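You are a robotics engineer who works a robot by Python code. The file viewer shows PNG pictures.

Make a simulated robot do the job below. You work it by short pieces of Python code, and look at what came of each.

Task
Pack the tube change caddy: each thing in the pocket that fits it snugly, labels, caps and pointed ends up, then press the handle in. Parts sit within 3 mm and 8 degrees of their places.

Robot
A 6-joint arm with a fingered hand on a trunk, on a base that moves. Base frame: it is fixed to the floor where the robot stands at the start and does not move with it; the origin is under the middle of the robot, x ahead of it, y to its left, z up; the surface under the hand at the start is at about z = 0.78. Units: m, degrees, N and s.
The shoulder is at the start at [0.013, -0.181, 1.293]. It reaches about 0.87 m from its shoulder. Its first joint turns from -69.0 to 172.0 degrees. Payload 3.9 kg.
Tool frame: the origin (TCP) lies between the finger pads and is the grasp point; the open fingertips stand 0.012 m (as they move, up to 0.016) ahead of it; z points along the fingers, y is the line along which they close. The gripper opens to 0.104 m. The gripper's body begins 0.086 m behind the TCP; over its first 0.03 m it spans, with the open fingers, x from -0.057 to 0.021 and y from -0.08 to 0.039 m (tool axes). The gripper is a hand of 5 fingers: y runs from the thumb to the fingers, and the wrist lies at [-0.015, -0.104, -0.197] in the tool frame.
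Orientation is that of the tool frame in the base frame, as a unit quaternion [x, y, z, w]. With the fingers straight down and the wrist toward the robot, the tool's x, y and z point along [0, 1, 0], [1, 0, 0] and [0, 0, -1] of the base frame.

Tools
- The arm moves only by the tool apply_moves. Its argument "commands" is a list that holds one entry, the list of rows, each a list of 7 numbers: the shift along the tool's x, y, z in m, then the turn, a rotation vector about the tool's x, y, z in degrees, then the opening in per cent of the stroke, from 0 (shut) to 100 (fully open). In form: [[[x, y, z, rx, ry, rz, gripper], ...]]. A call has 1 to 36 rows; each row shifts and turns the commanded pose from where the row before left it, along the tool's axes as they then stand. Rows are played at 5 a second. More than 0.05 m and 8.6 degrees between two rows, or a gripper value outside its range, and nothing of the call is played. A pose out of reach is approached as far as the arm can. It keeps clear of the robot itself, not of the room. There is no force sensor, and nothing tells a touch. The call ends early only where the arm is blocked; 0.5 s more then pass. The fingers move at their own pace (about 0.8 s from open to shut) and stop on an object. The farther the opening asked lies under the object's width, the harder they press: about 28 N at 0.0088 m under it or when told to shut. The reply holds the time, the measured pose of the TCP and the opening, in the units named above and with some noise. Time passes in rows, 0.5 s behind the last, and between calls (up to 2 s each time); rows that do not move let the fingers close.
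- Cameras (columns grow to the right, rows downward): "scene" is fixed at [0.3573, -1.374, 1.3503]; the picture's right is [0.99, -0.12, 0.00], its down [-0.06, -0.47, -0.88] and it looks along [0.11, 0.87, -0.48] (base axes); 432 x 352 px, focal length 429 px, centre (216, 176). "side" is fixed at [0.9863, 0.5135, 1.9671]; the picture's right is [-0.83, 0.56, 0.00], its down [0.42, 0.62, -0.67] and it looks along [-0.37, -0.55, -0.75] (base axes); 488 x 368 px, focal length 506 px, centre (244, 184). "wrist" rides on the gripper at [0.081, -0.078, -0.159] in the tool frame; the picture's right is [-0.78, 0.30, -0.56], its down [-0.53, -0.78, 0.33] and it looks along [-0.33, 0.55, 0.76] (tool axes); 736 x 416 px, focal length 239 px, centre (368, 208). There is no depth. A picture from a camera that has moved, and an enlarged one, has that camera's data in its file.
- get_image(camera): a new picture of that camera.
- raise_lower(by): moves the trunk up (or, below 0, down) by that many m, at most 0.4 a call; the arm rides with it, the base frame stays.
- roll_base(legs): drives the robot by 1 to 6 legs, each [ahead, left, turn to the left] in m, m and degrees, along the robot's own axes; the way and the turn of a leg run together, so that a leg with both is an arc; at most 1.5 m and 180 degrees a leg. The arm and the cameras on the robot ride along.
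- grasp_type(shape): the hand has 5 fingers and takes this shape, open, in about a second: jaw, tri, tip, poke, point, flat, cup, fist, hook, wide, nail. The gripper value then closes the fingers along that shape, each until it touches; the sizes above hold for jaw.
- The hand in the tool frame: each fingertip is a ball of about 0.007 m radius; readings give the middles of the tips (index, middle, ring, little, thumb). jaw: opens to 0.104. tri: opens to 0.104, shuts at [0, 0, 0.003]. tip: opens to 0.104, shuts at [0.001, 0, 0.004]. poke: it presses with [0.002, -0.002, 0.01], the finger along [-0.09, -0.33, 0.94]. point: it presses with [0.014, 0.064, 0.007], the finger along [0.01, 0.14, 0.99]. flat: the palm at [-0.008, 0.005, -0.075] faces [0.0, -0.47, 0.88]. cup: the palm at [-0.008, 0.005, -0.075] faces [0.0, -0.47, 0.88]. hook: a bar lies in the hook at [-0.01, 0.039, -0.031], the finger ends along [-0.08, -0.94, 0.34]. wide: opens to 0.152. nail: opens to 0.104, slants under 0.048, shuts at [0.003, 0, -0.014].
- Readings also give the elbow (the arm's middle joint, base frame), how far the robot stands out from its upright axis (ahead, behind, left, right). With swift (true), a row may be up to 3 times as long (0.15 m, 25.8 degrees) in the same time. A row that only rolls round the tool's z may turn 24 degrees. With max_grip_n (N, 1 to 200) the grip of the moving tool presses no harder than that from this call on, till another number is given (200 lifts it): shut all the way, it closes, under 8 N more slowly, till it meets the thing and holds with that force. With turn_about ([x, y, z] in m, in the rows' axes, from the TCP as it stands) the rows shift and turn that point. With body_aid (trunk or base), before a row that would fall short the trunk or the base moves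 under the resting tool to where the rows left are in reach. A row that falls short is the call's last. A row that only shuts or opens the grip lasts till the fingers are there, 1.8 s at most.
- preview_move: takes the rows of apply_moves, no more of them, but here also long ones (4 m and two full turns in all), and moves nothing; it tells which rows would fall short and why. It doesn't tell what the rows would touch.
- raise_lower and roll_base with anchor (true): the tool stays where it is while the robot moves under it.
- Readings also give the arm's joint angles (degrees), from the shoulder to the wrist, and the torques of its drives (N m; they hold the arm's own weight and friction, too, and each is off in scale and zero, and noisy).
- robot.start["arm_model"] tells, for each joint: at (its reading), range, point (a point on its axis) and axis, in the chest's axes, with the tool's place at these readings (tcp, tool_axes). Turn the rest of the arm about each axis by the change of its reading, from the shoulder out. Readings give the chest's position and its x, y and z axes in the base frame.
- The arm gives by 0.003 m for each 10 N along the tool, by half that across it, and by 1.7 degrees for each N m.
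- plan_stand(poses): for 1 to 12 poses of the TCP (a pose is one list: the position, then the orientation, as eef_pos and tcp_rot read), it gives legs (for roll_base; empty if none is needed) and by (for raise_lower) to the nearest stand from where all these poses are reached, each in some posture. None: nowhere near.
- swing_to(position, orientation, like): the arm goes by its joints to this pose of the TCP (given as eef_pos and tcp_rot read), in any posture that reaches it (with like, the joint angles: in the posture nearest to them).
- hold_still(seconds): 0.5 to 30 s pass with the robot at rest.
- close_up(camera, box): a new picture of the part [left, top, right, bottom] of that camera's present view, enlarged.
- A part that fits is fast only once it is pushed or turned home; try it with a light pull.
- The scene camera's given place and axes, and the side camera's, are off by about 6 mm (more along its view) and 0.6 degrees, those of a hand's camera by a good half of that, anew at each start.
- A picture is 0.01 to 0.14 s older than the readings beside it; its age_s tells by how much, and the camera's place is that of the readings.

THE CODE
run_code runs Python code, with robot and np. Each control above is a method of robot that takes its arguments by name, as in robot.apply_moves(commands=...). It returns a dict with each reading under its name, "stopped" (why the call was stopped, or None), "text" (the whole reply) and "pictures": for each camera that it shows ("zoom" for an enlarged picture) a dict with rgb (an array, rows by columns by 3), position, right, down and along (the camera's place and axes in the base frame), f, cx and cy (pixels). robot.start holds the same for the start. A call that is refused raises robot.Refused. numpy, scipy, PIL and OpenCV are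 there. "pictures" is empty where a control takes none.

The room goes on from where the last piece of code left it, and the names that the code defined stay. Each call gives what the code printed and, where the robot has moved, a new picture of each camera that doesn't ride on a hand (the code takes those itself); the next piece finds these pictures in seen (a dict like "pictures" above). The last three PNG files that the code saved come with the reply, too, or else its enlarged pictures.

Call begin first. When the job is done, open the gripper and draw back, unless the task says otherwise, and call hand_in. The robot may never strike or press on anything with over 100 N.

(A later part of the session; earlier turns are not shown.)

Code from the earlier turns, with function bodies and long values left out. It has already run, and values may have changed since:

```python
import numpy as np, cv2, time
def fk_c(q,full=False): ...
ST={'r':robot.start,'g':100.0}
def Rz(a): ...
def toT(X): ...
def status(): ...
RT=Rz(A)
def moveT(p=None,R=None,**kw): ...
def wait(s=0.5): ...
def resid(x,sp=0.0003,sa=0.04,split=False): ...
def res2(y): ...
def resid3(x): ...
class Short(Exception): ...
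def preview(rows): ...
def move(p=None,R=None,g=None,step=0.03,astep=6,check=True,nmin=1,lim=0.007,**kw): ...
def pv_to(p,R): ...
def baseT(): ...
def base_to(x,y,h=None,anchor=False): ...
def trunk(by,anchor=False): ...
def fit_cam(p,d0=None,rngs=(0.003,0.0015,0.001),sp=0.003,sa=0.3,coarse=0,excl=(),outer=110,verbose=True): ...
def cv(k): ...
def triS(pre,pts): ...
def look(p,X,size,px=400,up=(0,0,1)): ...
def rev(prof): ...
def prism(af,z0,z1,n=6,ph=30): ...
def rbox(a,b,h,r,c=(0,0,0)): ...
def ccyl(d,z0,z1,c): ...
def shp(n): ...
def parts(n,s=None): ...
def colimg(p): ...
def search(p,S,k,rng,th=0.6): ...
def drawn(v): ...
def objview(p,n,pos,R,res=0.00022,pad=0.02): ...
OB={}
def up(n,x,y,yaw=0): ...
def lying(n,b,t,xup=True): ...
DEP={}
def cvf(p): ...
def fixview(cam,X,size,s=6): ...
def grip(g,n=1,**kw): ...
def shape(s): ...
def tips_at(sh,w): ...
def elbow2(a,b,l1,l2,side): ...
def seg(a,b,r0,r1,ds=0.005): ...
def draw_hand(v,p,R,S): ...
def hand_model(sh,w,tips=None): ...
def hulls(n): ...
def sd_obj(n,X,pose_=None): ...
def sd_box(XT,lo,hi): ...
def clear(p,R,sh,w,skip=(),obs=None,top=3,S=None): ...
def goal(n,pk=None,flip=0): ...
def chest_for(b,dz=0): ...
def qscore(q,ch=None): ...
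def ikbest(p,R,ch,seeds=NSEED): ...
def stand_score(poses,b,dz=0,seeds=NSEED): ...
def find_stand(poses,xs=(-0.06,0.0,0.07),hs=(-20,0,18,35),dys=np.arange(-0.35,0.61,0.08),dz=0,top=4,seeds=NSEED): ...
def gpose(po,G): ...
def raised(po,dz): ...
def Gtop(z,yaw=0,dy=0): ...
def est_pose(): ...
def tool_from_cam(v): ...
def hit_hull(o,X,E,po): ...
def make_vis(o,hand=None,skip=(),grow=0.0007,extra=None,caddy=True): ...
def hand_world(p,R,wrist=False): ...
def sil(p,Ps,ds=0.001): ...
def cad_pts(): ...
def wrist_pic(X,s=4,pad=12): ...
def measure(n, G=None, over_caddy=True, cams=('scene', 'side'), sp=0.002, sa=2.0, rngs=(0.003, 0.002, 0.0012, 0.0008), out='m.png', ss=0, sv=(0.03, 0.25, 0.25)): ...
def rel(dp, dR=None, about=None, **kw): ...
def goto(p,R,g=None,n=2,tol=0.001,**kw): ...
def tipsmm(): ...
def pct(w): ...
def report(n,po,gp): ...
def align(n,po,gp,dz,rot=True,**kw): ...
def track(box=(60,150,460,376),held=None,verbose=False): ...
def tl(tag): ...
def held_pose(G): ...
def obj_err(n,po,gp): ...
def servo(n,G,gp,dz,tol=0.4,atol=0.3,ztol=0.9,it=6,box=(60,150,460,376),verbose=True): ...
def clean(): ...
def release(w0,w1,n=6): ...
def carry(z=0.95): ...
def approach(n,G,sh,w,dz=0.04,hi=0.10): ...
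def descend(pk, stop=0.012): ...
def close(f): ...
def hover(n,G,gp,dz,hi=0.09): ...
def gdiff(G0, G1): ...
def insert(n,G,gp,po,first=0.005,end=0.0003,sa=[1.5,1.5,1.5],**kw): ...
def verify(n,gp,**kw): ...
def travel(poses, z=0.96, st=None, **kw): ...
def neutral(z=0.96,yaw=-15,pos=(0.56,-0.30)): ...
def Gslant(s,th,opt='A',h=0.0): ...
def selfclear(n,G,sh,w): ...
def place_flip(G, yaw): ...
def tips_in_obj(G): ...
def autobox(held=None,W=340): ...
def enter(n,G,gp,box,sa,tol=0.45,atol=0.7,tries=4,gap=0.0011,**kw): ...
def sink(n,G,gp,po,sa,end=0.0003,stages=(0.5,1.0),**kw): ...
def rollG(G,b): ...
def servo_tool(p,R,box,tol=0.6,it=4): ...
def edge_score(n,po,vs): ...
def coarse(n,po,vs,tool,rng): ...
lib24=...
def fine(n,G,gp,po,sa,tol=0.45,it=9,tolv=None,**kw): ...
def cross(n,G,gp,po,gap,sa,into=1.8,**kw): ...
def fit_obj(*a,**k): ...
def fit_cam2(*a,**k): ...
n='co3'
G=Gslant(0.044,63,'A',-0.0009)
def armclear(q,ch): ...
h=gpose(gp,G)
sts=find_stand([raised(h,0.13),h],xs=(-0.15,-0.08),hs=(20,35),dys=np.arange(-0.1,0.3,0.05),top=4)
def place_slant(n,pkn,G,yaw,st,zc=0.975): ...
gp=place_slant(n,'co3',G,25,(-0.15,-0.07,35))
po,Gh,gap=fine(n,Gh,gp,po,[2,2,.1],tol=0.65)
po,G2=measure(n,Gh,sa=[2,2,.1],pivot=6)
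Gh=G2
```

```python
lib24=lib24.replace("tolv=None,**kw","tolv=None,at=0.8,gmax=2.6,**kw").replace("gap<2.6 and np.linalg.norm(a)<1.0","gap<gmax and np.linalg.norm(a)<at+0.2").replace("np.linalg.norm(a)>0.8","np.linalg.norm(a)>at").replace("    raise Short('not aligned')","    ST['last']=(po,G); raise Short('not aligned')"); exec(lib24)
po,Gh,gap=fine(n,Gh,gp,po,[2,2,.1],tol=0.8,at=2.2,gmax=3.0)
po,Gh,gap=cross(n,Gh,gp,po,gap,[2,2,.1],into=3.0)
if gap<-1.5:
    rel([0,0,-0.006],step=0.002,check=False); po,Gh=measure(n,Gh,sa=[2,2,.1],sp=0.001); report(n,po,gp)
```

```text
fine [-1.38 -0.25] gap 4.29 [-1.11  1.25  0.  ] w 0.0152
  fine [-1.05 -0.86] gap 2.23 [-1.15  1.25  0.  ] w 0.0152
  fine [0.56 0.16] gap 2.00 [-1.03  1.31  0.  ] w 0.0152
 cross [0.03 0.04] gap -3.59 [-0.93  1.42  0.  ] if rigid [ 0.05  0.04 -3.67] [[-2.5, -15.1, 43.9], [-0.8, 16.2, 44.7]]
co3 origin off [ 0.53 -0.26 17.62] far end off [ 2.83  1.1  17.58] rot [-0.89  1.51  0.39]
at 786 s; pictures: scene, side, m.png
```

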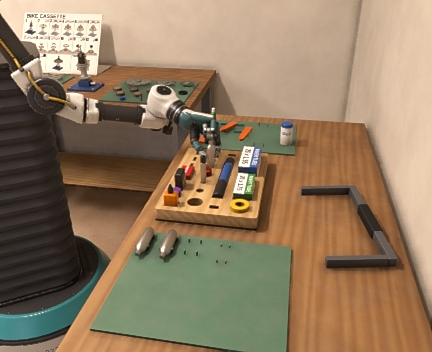

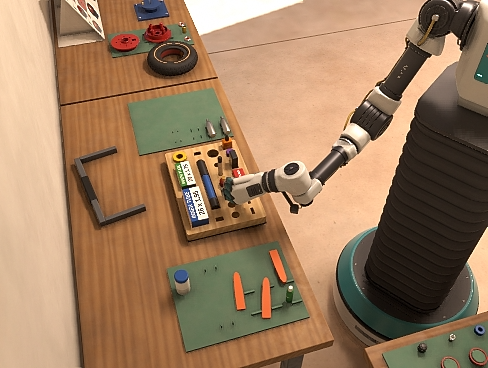

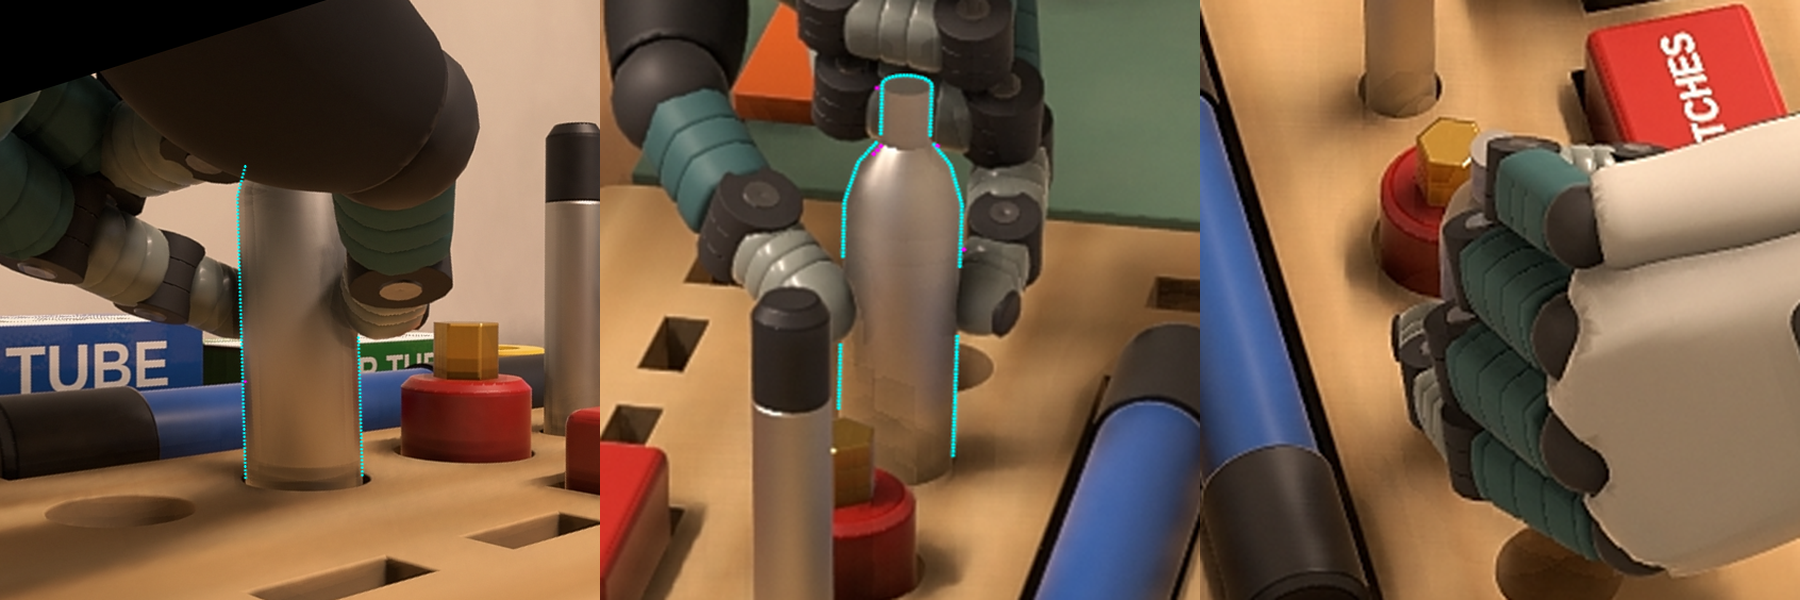

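```python
align(n,po,gp,0.009,step=0.002,check=False); rel([0,0,-0.0088],step=0.002,check=False)
ST['quiet']=False
po,Gh=measure(n,Gh,sa=[2,2,.1],sp=0.001,over_caddy=False); report(n,po,gp); ST['quiet']=True
```

```text
co3 d [ 0.66 -0.09  0.72 -2.01 -0.28  0.  ] sd [0.54 0.57 0.6  0.46 0.26 0.1 ] inl ['44/47', '74/78', '0/0']  [-0.24 -0.09 -0.9   0.72  0.    0.  ]
co3 origin off [-1.32 -0.87  0.46] far end off [-1.74  2.17  0.41] rot [-1.98 -0.28  0.19]
at 789 s; pictures: scene, side, m.png
```

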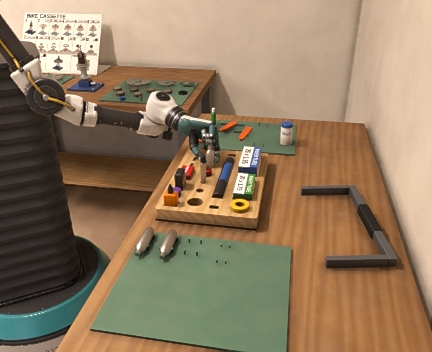

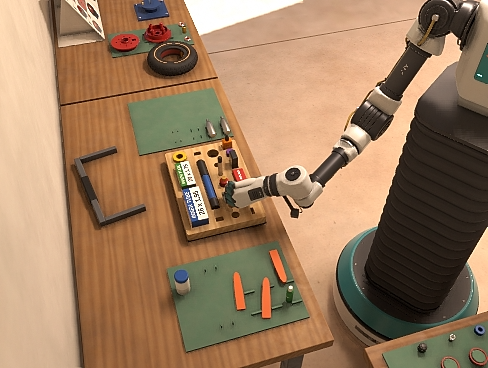

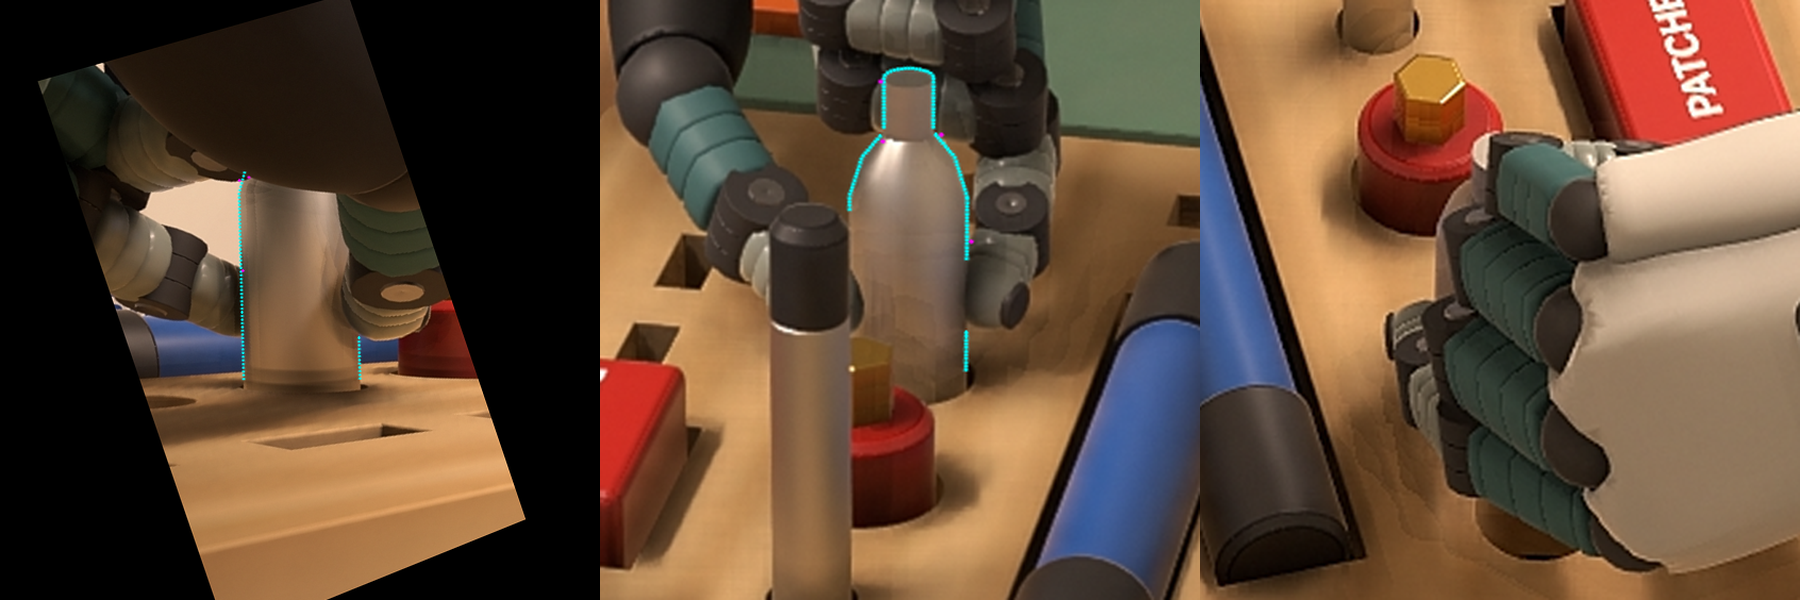

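```python
def backoff(d=0.03,u=0.02):
    z=ST['cmd'][1][:,2]; hz=-np.r_[z[:2],0]/np.linalg.norm(z[:2])
    rel(hz*d+[0,0,d*0.4],step=0.008); rel([0,0,u],step=0.015)
release(0.016,0.031,6); backoff(0.03,0.04)
verify(n,gp,out='a.png',sa=[2,2,.1])
def pick_co(n,st):
    G=Gslant(0.044,63,'A',0.0003); pk=gpose(OB[n],G)
    carry(0.975); neutral(0.975); base_to(*st); status()
    pk=approach(n,G,'tip',0.031,dz=0.028); bx=autobox()
    servo_tool(*raised(pk,0.008),bx); servo_tool(*pk,bx)
    close(9); rel([0,0,0.025],step=0.005)
    po,Gh=measure(n,G,over_caddy=False,sa=[4,.1,3],pivot=8); print(gdiff(G,Gh),tips_in_obj(Gh),ST['r']['gripper_width'],toT(po[1][:,2]))
    return G,Gh
n='co2'; G,Gh=pick_co(n,(-0.16,-0.50,33))
```

```text
co3 origin off [-0.52  0.14  0.38] far end off [-0.35 -0.02  0.38] rot [ 0.1   0.11 -0.  ]
t 802.6 T-pos [ 0.4624 -0.4478  0.9758] w 0.0302 q [ 28.5   7.7  97.   -1.2 -89.   13. ] base [-0.3149, -0.4235, 15.2] trunk [-0.396, 0.061]
clear [(4.2, 'matR', 't0'), (5.0, 'tabc2_1f', 't0'), (5.3, 'tabc2_1n', 't4')]
tool off [-0.52  0.28 -0.44] 0.05
tool off [0.25 0.15 0.23] 0.03
w 0.017 [[-0.4, 14.2, 3.8], [-8.0, -3.1, -56.0], [-25.3, -6.1, -63.3], [-35.7, -7.8, -69.0], [-0.7, -17.5, 2.1]]
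  coarse -2.0 0.0
(array([-3.4805, -1.1553,  6.0972]), array([ 0.0033, -5.2445,  0.0182])) [[2.6, -15.1, 42.4], [3.6, 17.7, 45.2]] 0.0174 [ 0.0036 -0.9958  0.0911]
at 820 s; pictures: scene, side, a.png, m.png
```

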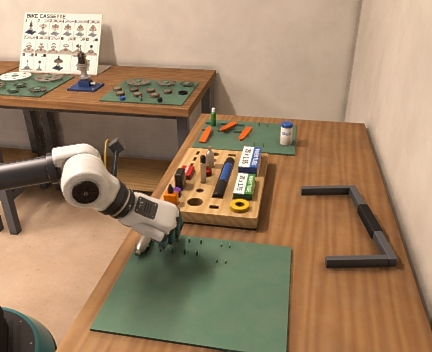

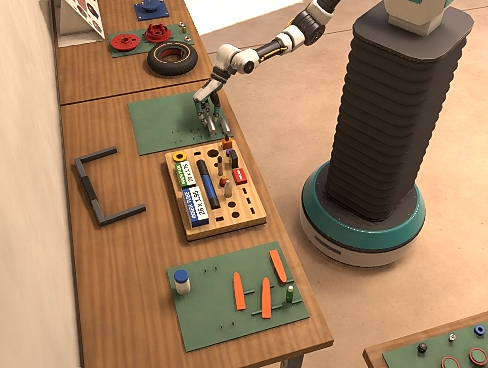

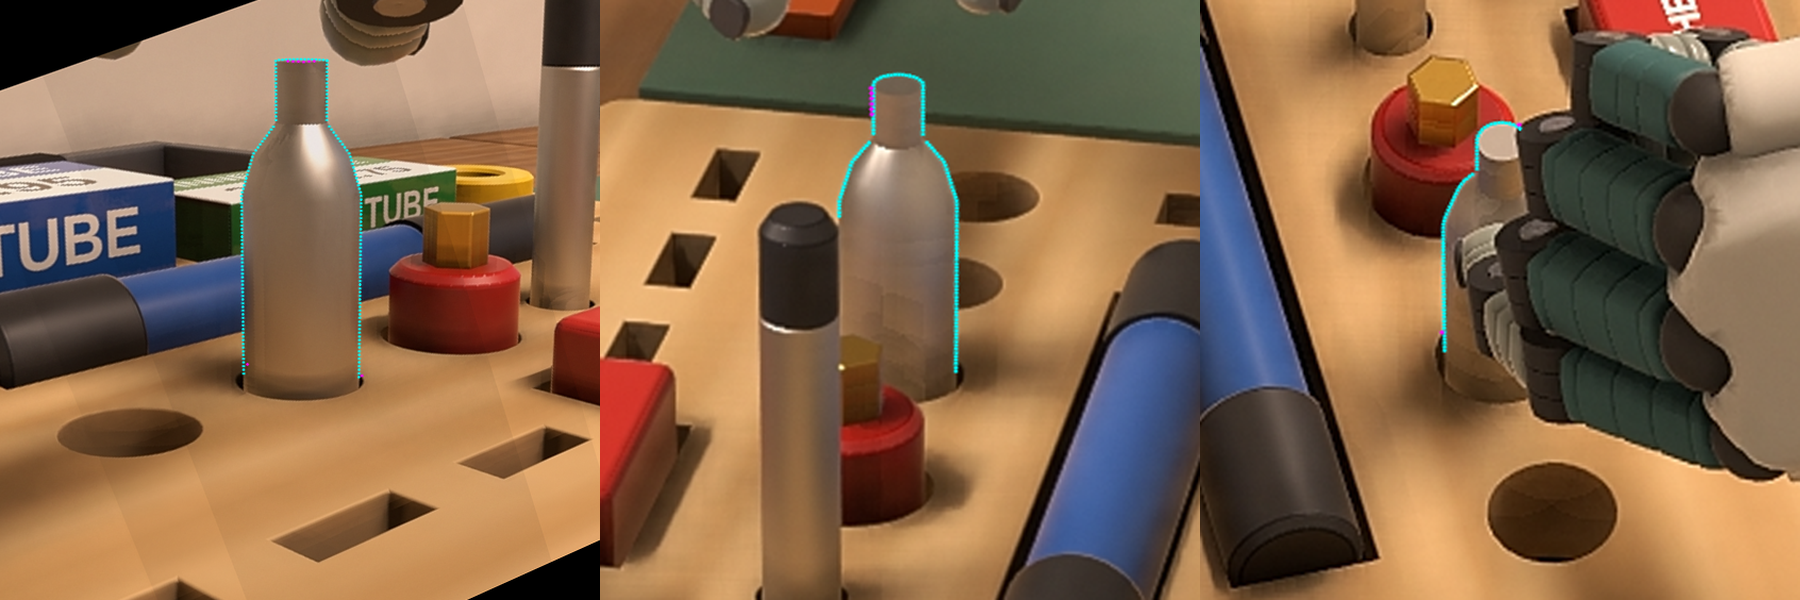

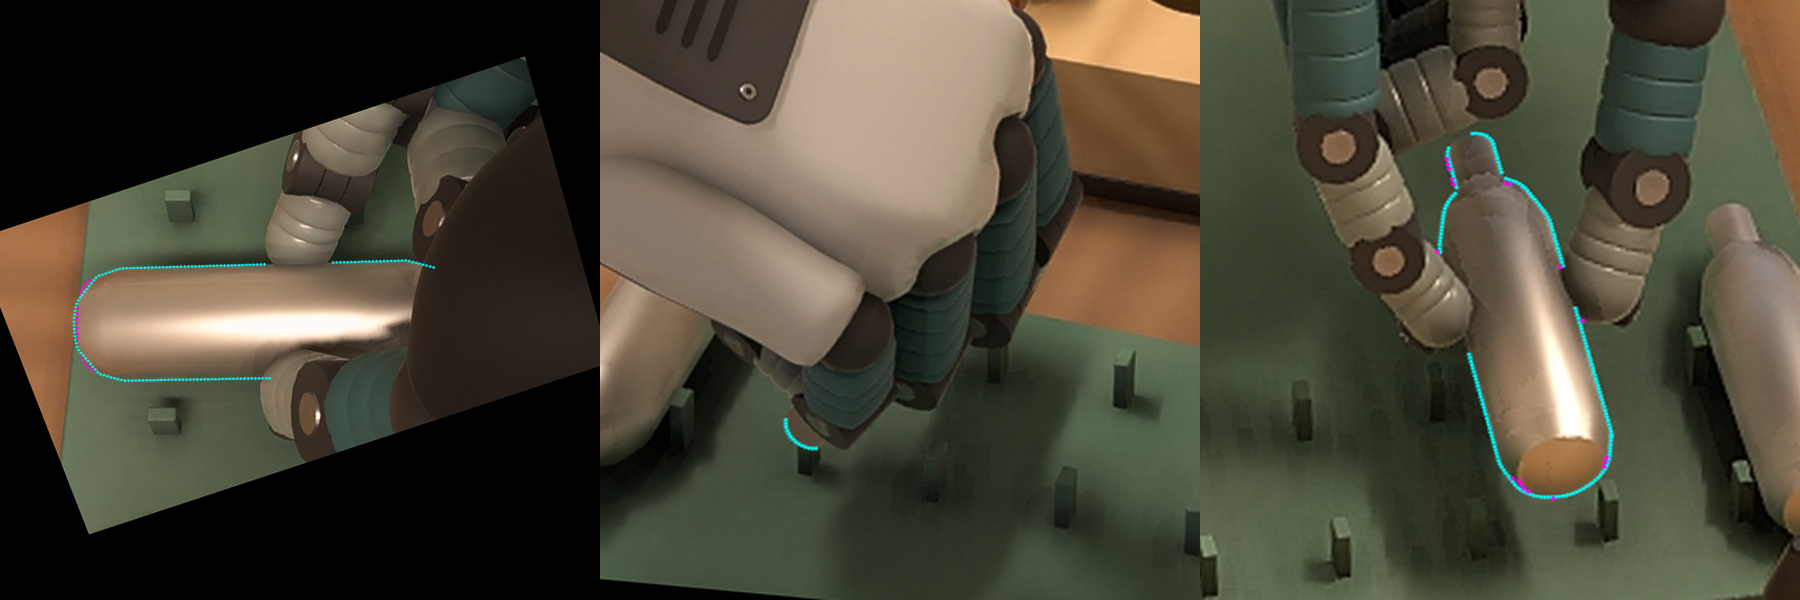

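```python
rel([0,0,-0.0225],step=0.004,check=False); release(0.017,0.031,6); wait(0.5)
po,_=measure(n,None,over_caddy=False,sp=0.001,sa=[.5,.1,.5],rngs=(.002,.001,.0008),out='a.png'); print(toT(po[0])*1000,toT(po[1][:,2]))
G=Gslant(0.0435,63,'A',-0.0010); pk=gpose(OB[n],G); bx=autobox()
servo_tool(*pk,bx,tol=0.5)
close(10); rel([0,0,0.025],step=0.003)
po,Gh=measure(n,G,over_caddy=False,sa=[4,.1,3],pivot=8); print(gdiff(G,Gh),tips_in_obj(Gh),ST['r']['gripper_width'],toT(po[1][:,2]))
```

```text
[ 525.8254 -457.9072  797.5381] [ 0.0032 -1.      0.0041]
tool off [-0.16  0.12 -0.18] 0.05
w 0.0181 [[-0.4, 15.8, 5.0], [-9.0, -2.6, -56.3], [-24.5, -7.0, -63.7], [-36.1, -7.1, -68.5], [-0.5, -17.5, 1.6]]
  coarse 0.0 2.0
(array([-1.5176, -0.9221,  0.8639]), array([ 0.3179, -1.412 , -0.5555])) [[-1.0, -14.6, 42.9], [0.8, 17.1, 43.7]] 0.0181 [ 0.016  -0.9995  0.0261]
at 834 s; pictures: scene, side, a.png, m.png
```

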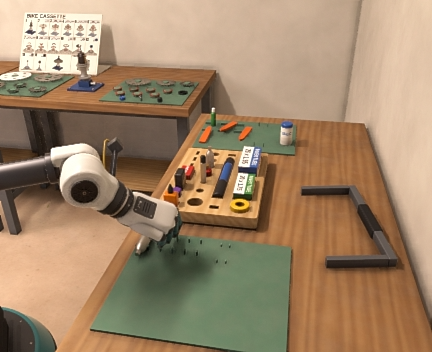

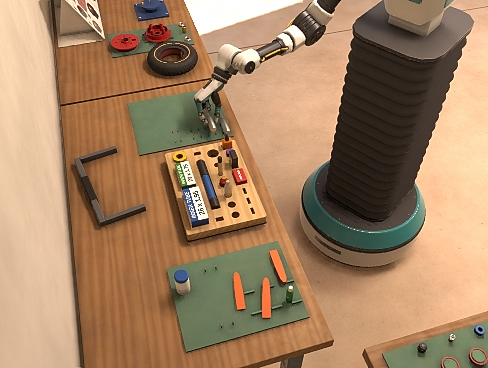

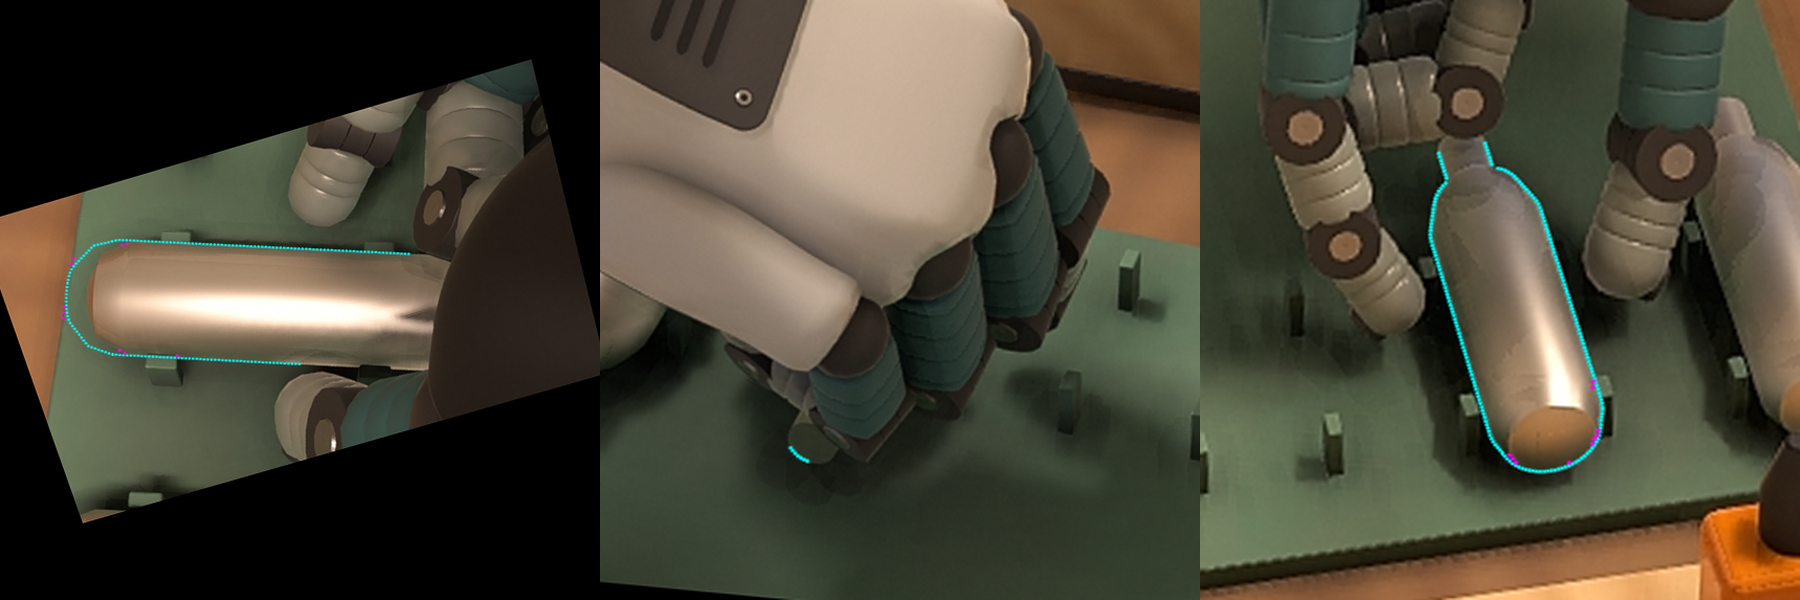

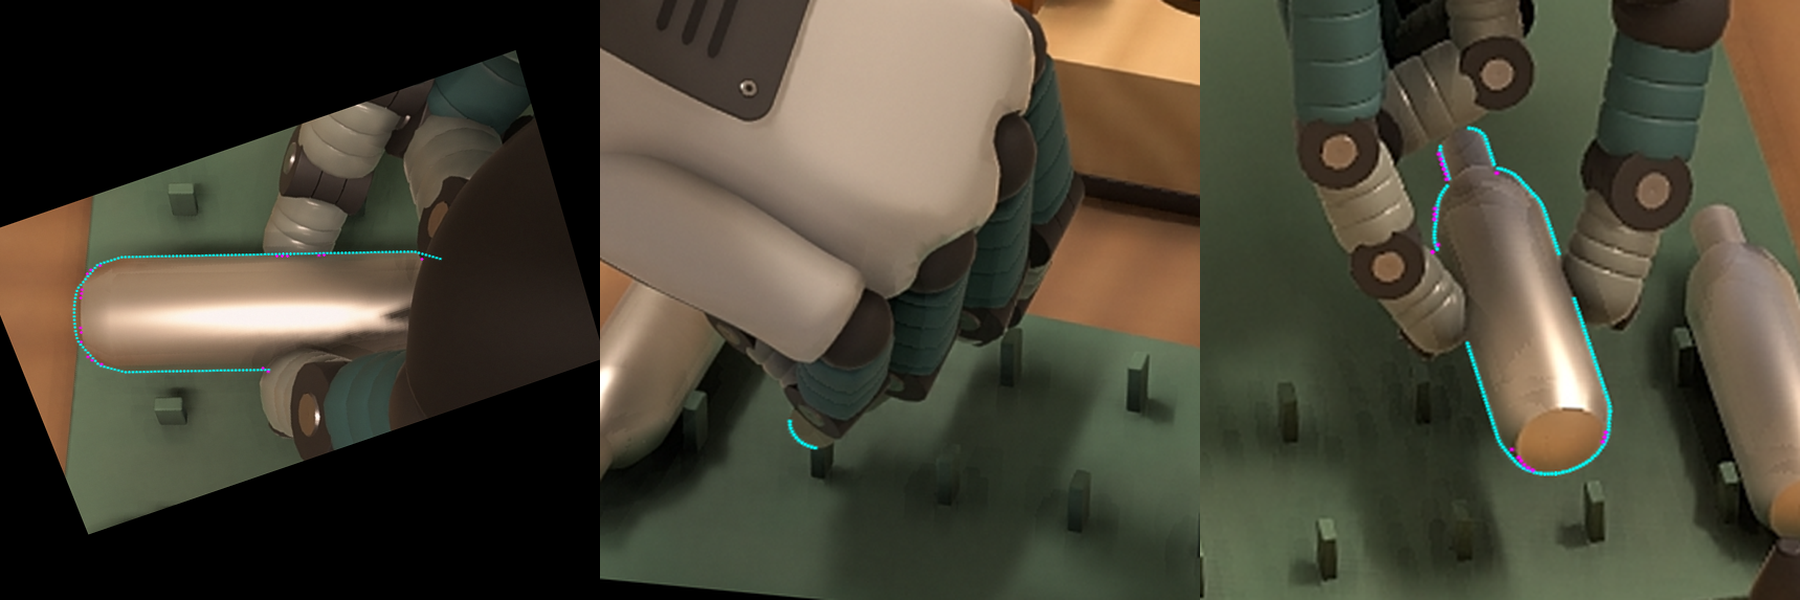

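```python
def finish_co(n,gp,G):
    po,Gh=measure(n,G,sa=[2,2,.1],pivot=10); report(n,po,gp); print(gdiff(G,Gh),tips_in_obj(Gh),ST['r']['gripper_width'])
    po,Gh,gap=fine(n,Gh,gp,po,[2,2,.1],tol=0.9,at=2.0,gmax=3.2)
    po,Gh,gap=cross(n,Gh,gp,po,gap,[2,2,.1],into=3.0)
    if gap>-1.5: raise Short('not in')
    rel([0,0,-0.006],step=0.002,check=False); po,Gh=measure(n,Gh,sa=[2,2,.1],sp=0.001); report(n,po,gp)
    if po[0][2]-gp[0][2]>0.0225: raise Short('stuck')
    align(n,po,gp,0.009,step=0.002,check=False); rel([0,0,-0.0088],step=0.002,check=False)
    po,Gh=measure(n,Gh,sa=[2,2,.1],sp=0.001,over_caddy=False); report(n,po,gp)
    return po,Gh
for pkn,st in [('co2',(-0.15,-0.05,35)),('co1',(-0.15,-0.03,35))]:
    h=gpose(goal(n,pkn,flip=place_flip(G,25)),G); s,qs=stand_score([raised(h,0.13),h],st)
    print(pkn,s,clear(*h,'tip',0.031,skip=[n],top=4),armclear(qs[-1],chest_for(st)))
gp=place_slant(n,'co2',G,25,(-0.15,-0.05,35))
po,Gh=finish_co(n,gp,G)
```

```text
co2 13.17478009973394 [(8.0, 'caddy', 't4'), (11.9, 'pump', 't0'), (17.7, 'co3', 't4'), (33.8, 'table', 'cam')] ([(54.6, 'table', 'arm'), (56.9, 'caddy', 'arm')], (47, 'levA'))
co1 13.174801104088807 [(8.0, 'caddy', 't4'), (33.8, 'table', 'cam'), (40.1, 'pump', 't0'), (50.0, 'tubeL', 'f0')] ([(55.1, 'table', 'arm'), (69.2, 'caddy', 'arm')], (49, 'levA'))
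t 843.5 T-pos [ 0.5551 -0.1327  0.975 ] w 0.0163 q [ 21.3   9.6  80.2 -51.3 -65.3  -7. ] base [-0.1461, 0.001, 16.6] trunk [-0.396, 0.061]
  coarse -1.5 1.0
co2 origin off [-1.3  -2.35 37.86] far end off [-3.96 -3.07 37.82] rot [ 0.47 -1.73  0.  ]
(array([-0.5026,  0.0459,  0.4544]), array([-0.849 , -0.2595,  1.7513])) [[-0.6, -15.4, 41.6], [1.0, 16.8, 43.3]] 0.0163
  fine [-1.3  -2.35] gap 9.86 [ 0.47 -1.73  0.  ] w 0.0163
  fine [1.84 0.33] gap 6.11 [-0.36 -1.24  0.  ] w 0.0184
  fine [0.9  0.56] gap 4.80 [-0.4  -1.24  0.  ] w 0.0184
  fine [1.24 0.09] gap 2.89 [-0.39 -1.26  0.  ] w 0.0184
  fine [-0.13  0.49] gap 1.38 [-0.41 -1.2   0.  ] w 0.0184
 cross [-1.42  0.27] gap -2.67 [-0.29 -1.17  0.  ] if rigid [-1.47  0.31 -2.68] [[-0.7, -15.3, 40.9], [0.5, 17.1, 43.2]]
  cam fit: too few edges
co2 origin off [-0.48 -0.78 18.33] far end off [-2.22  0.25 18.3 ] rot [-0.68 -1.13 -0.09]
co2 origin off [-1.37 -0.6   0.59] far end off [1.73 0.62 0.52] rot [-0.79  2.03 -0.05]
at 857 s; pictures: scene, side, m.png
```

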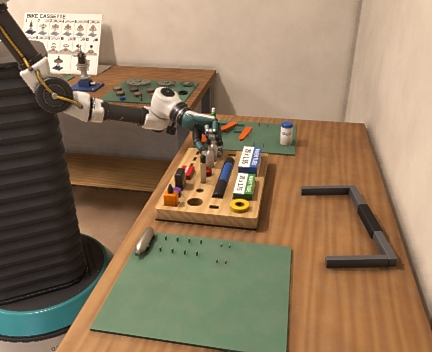

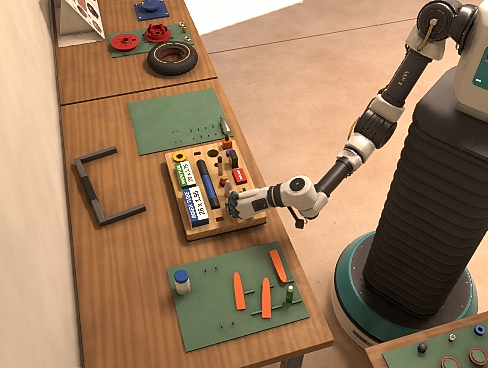

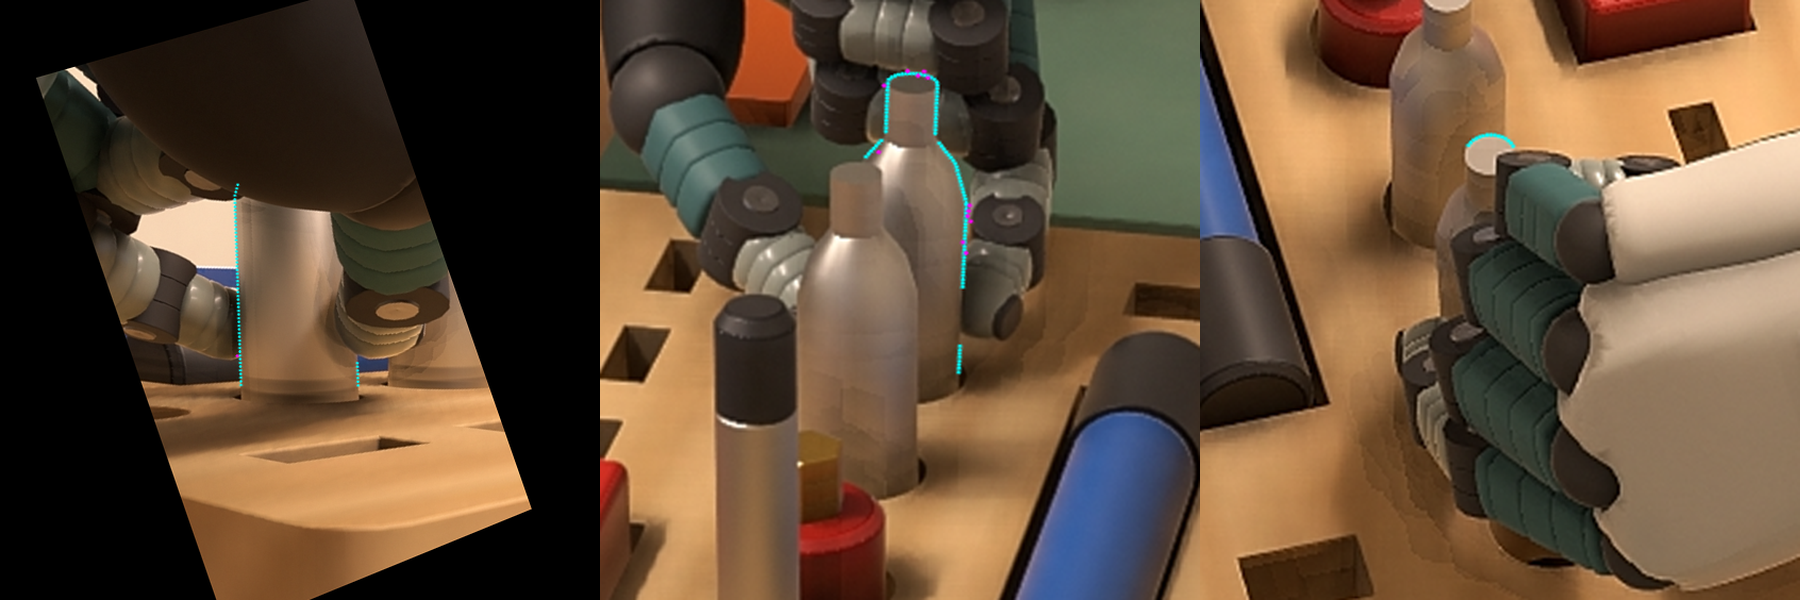

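```python
release(0.017,0.031,6); backoff(0.03,0.04)
verify(n,gp,out='a.png',sa=[2,2,.1])
def pick_co(n,st):
    G=Gslant(0.0445,63,'A',-0.0011); pk=gpose(OB[n],G)
    carry(0.975); neutral(0.975); base_to(*st); status()
    pk=approach(n,G,'tip',0.031,dz=0.028); bx=autobox()
    servo_tool(*raised(pk,0.008),bx); servo_tool(*pk,bx,tol=0.5)
    close(10); rel([0,0,0.025],step=0.003)
    po,Gh=measure(n,G,over_caddy=False,sa=[4,.1,3],pivot=8); print(gdiff(G,Gh),tips_in_obj(Gh),ST['r']['gripper_width'],toT(po[1][:,2]))
    return G,Gh
n='co1'; G,Gh=pick_co(n,(-0.21,-0.50,33))
```

```text
co2 origin off [-1.26 -0.29  0.57] far end off [ 0.16 -0.32  0.56] rot [ 0.02  0.93 -0.  ]
t 870.8 T-pos [ 0.4225 -0.441   0.975 ] w 0.0293 q [ 28.4   8.   97.2  -1.1 -88.9  13.5] base [-0.3487, -0.4125, 16.2] trunk [-0.396, 0.061]
clear [(2.8, 'matR', 't0'), (4.5, 'tabc1_1f', 't0'), (4.7, 'tabc1_1n', 't4')]
tool off [-0.88 -0.05  0.26] 0.17
tool off [-0.23  0.01  0.33] 0.12
w 0.0163 [[0.6, 14.8, 4.6], [-8.9, -4.6, -56.6], [-25.5, -6.4, -63.9], [-35.9, -7.1, -68.9], [0.3, -17.1, 3.3]]
  coarse -3.0 1.0
(array([-1.2681, -0.67  ,  2.5847]), array([ 0.0878, -2.0779, -0.0739])) [[-0.5, -15.4, 43.5], [0.5, 16.5, 44.4]] 0.0172 [ 0.0013 -0.9993  0.0372]
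at 891 s; pictures: scene, side, a.png, m.png
```

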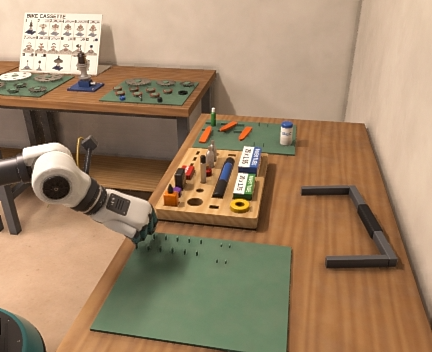

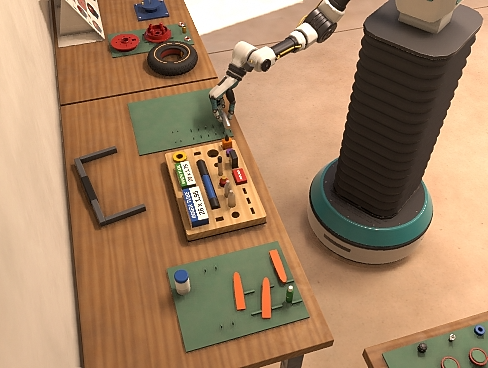

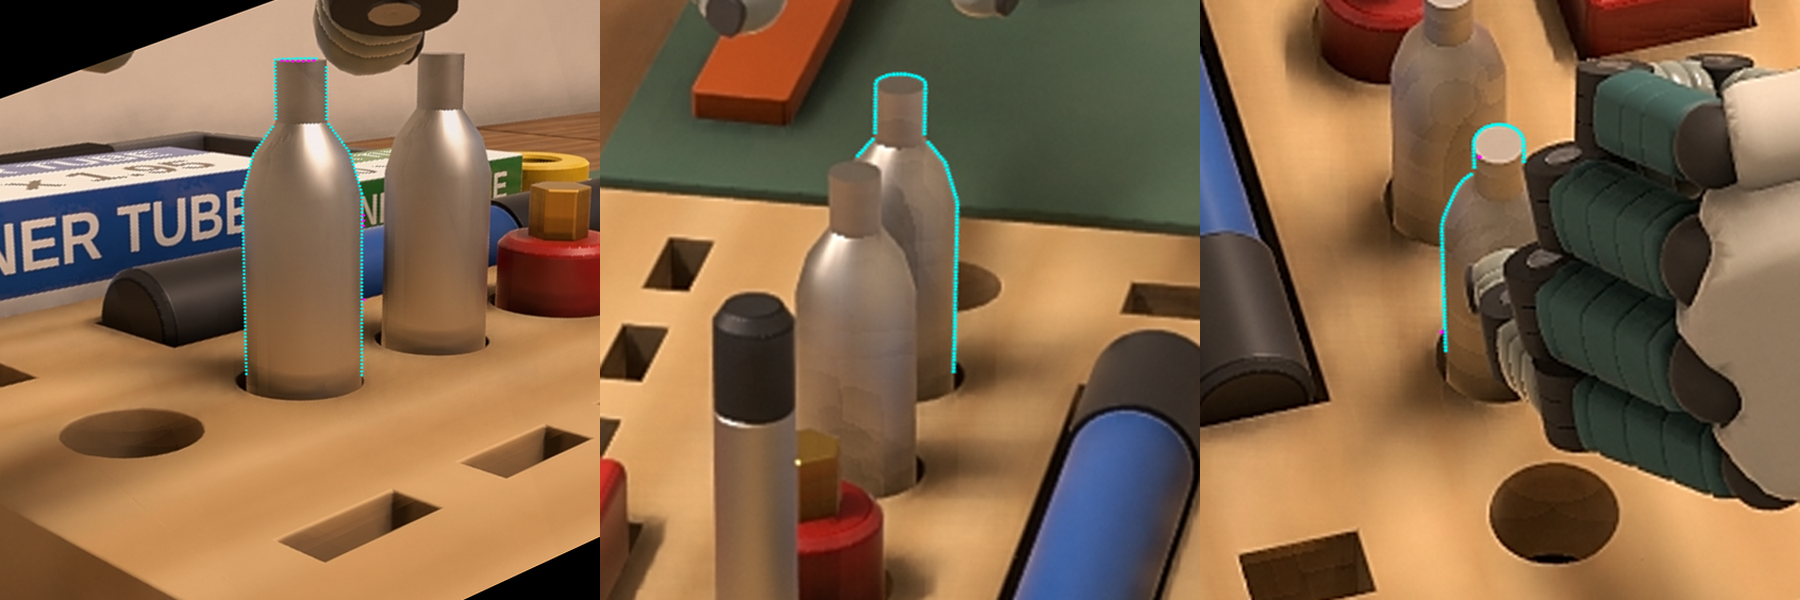

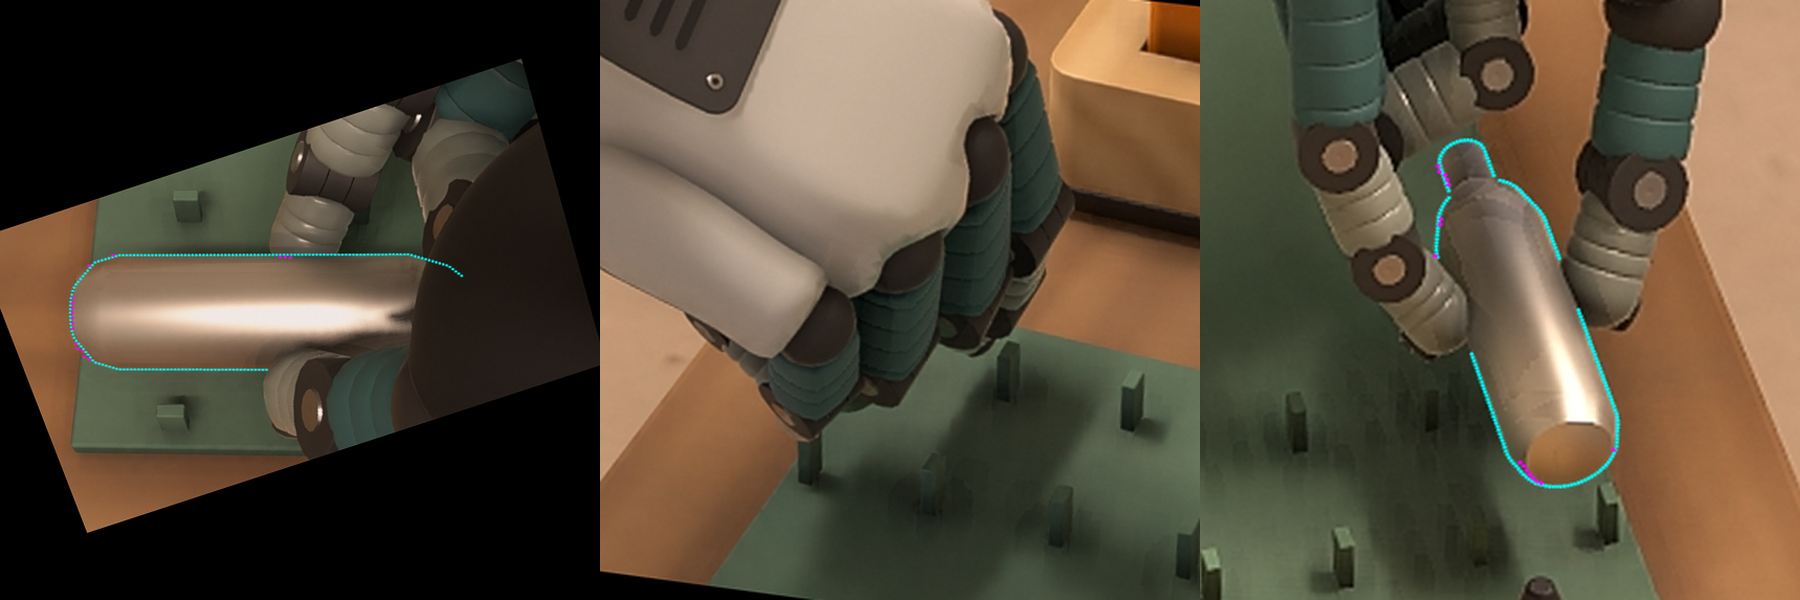

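```python
gp=place_slant(n,'co1',G,25,(-0.15,-0.02,35))
po,Gh=finish_co(n,gp,G)
```

```text
t 899.8 T-pos [ 0.5433 -0.0923  0.9762] w 0.0173 q [ 24.2   8.2  76.4 -52.8 -64.7  -6. ] base [-0.165, 0.0247, 17.6] trunk [-0.396, 0.061]
  cam fit: too few edges
  coarse -5.0 0.0
co1 origin off [ 0.47 -1.59 38.97] far end off [ 0.2   0.11 38.96] rot [-1.11 -0.18  0.23]
(array([-2.4376, -0.1269,  2.2106]), array([ 0.0769, -1.3238, -0.1807])) [[0.6, -14.0, 42.2], [1.3, 17.1, 43.1]] 0.0173
  fine [ 0.47 -1.59] gap 10.97 [-1.11 -0.18  0.  ] w 0.0173
  fine [ 1.11 -0.73] gap 9.00 [-0.86 -0.21  0.  ] w 0.0173
  fine [-0.16 -0.71] gap 7.57 [-0.87 -0.14  0.  ] w 0.0173
  fine [ 0.13 -0.21] gap 5.42 [-0.9  -0.22  0.  ] w 0.0173
  fine [-0.04  0.62] gap 3.79 [-1.01 -0.27  0.  ] w 0.0173
  fine [0.18 0.25] gap 1.70 [-0.92 -0.17  0.  ] w 0.0173
 cross [-0.27 -0.23] gap -2.89 [-1.   -0.24  0.  ] if rigid [-0.23 -0.27 -2.94] [[-0.4, -14.5, 43.6], [0.3, 16.6, 44.5]]
co1 origin off [-0.01 -0.44 18.58] far end off [-0.33  0.88 18.57] rot [-0.86 -0.21  0.26]
co1 origin off [-0.69  0.89 -0.16] far end off [-1.54  3.29 -0.2 ] rot [-1.56 -0.55  0.16]
at 914 s; pictures: scene, side, m.png
```

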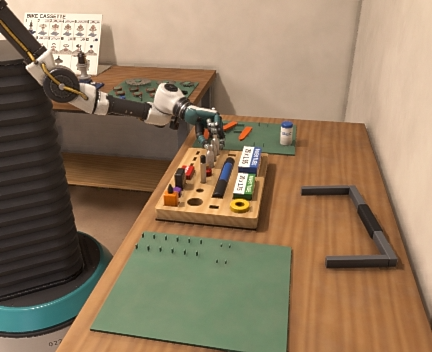

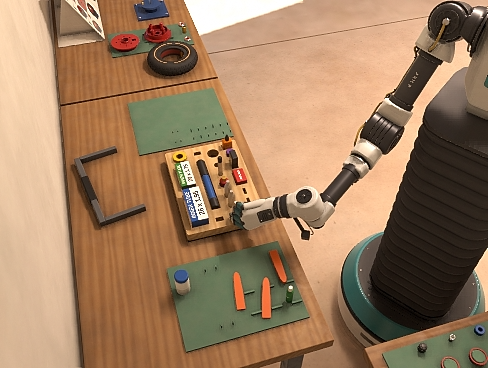

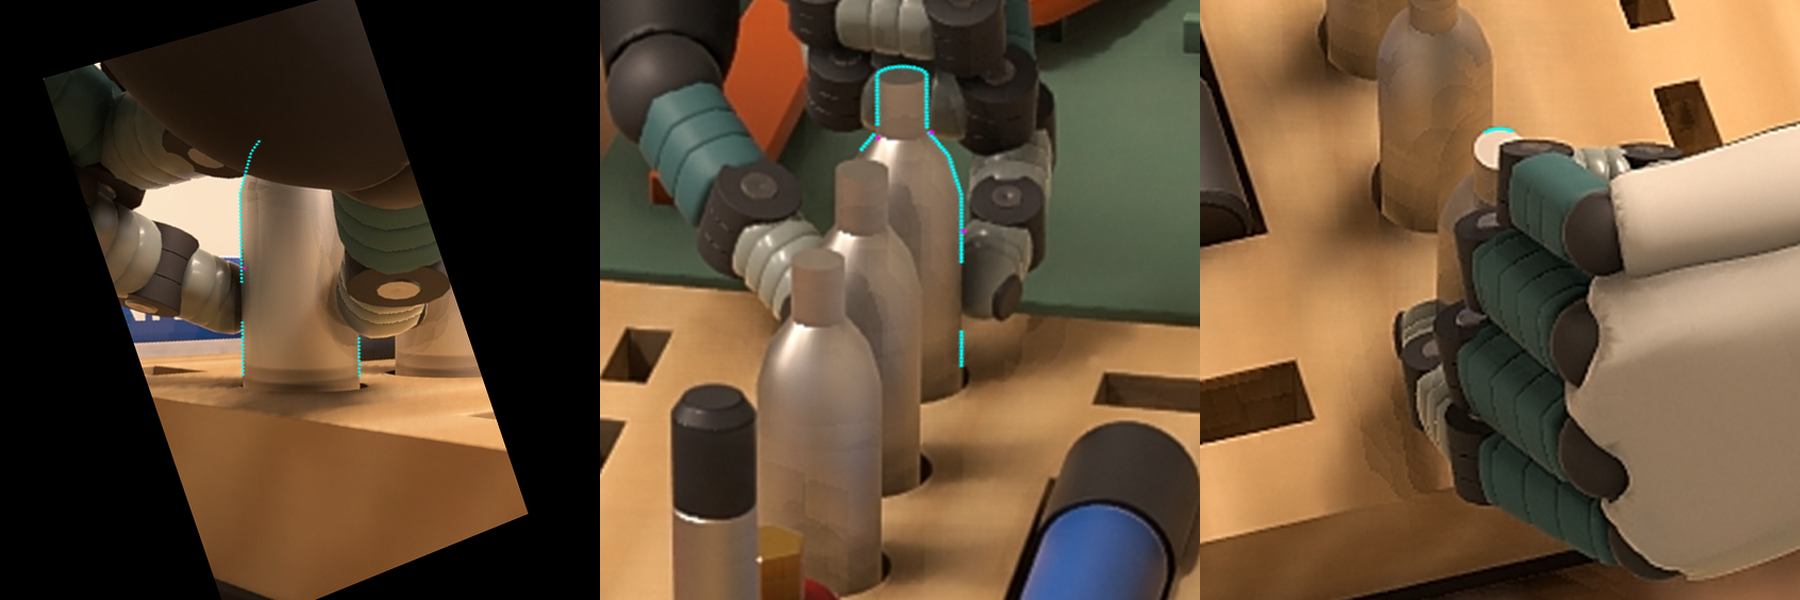

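```python
release(0.017,0.031,6); backoff(0.03,0.04)
verify(n,gp,out='a.png',sa=[2,2,.1])
for k in ['glue','talc']: OB[k]=(OB[k][0],RT.copy())
sim=dict(OB)
for sh in ['tri','tip']:
    G=Gtop(0.043,0); print(sh,selfclear('glue',G,sh,0.026))
    for yaw in [-90,-60,-45,-30,-15,0,15,30,45,60,90]: print('  glue',yaw,clear(*gpose(goal('glue',flip=yaw),G),sh,0.024,skip=['glue'],top=2))
sim['glue']=goal('glue'); G=Gtop(0.066,0)
for yaw in [-90,-60,-45,-30,-15,0,15,30,45,60,90]: print('  talc',yaw,clear(*gpose(goal('talc',flip=yaw),G),'tri',0.042,skip=['talc'],obs=sim,top=2))
```

```text
co1 origin off [-0.21  0.51  0.53] far end off [-0.05  0.27  0.53] rot [ 0.15  0.1  -0.  ]
tri (13.8, 'f4')
  glue -90 [(-14.4, 'gauge', 'f4'), (2.6, 'multi', 'f3')]
  glue -60 [(-1.9, 'gauge', 'f4'), (8.6, 'caddy', 't1')]
  glue -45 [(7.5, 'gauge', 'f4'), (8.6, 'caddy', 't1')]
  glue -30 [(7.4, 'multi', 'f4'), (8.6, 'caddy', 't1')]
  glue -15 [(4.1, 'multi', 'f4'), (8.6, 'caddy', 't1')]
  glue 0 [(2.9, 'multi', 'f4'), (8.6, 'caddy', 't1')]
  glue 15 [(3.3, 'multi', 'f4'), (8.6, 'caddy', 't1')]
  glue 30 [(7.0, 'multi', 'f4'), (8.4, 'gauge', 'f0')]
  glue 45 [(0.6, 'gauge', 'f0'), (8.6, 'caddy', 't1')]
  glue 60 [(-6.8, 'gauge', 'f0'), (8.6, 'caddy', 't1')]
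  glue 90 [(-7.4, 'gauge', 'f1'), (8.6, 'caddy', 't1')]
tip (1.5, 'f1')
  glue -90 [(-14.4, 'gauge', 'f4'), (2.6, 'multi', 'f3')]
  glue -60 [(-1.9, 'gauge', 'f4'), (9.0, 'caddy', 't4')]
  glue -45 [(7.5, 'gauge', 'f4'), (9.0, 'caddy', 't4')]
  glue -30 [(7.3, 'multi', 'f4'), (9.0, 'caddy', 't4')]
  glue -15 [(4.0, 'multi', 'f4'), (9.0, 'caddy', 't4')]
  glue 0 [(2.7, 'multi', 'f4'), (9.0, 'caddy', 't4')]
  glue 15 [(3.2, 'multi', 'f4'), (9.0, 'caddy', 't4')]
  glue 30 [(6.9, 'multi', 'f4'), (9.0, 'caddy', 't4')]
  glue 45 [(3.4, 'gauge', 'f0'), (9.0, 'caddy', 't4')]
  glue 60 [(-3.5, 'gauge', 'f0'), (9.0, 'caddy', 't4')]
  glue 90 [(-6.9, 'gauge', 'f0'), (9.0, 'caddy', 't4')]
  talc -90 [(7.2, 'glue', 't4'), (8.3, 'oil', 'f3')]
  talc -60 [(15.0, 'glue', 't4'), (17.7, 'hex', 't4')]
  talc -45 [(12.6, 'hex', 't4'), (18.9, 'multi', 'f4')]
  talc -30 [(12.3, 'hex', 't4'), (18.8, 'oil', 't4')]
  talc -15 [(12.2, 'oil', 't4'), (12.3, 'hex', 't4')]
  talc 0 [(6.5, 'oil', 't4'), (12.3, 'hex', 't4')]
  talc 15 [(4.4, 'oil', 't4'), (16.9, 'hex', 't4')]
  talc 30 [(6.5, 'oil', 't4'), (23.4, 'glue', 't0')]
  talc 45 [(10.8, 'oil', 't4'), (14.9, 'glue', 'f0')]
  talc 60 [(8.0, 'glue', 'f0'), (16.3, 'oil', 't4')]
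  talc 90 [(4.8, 'glue', 'f1'), (22.9, 'hex', 't0')]
at 919 s; pictures: scene, side, a.png
```

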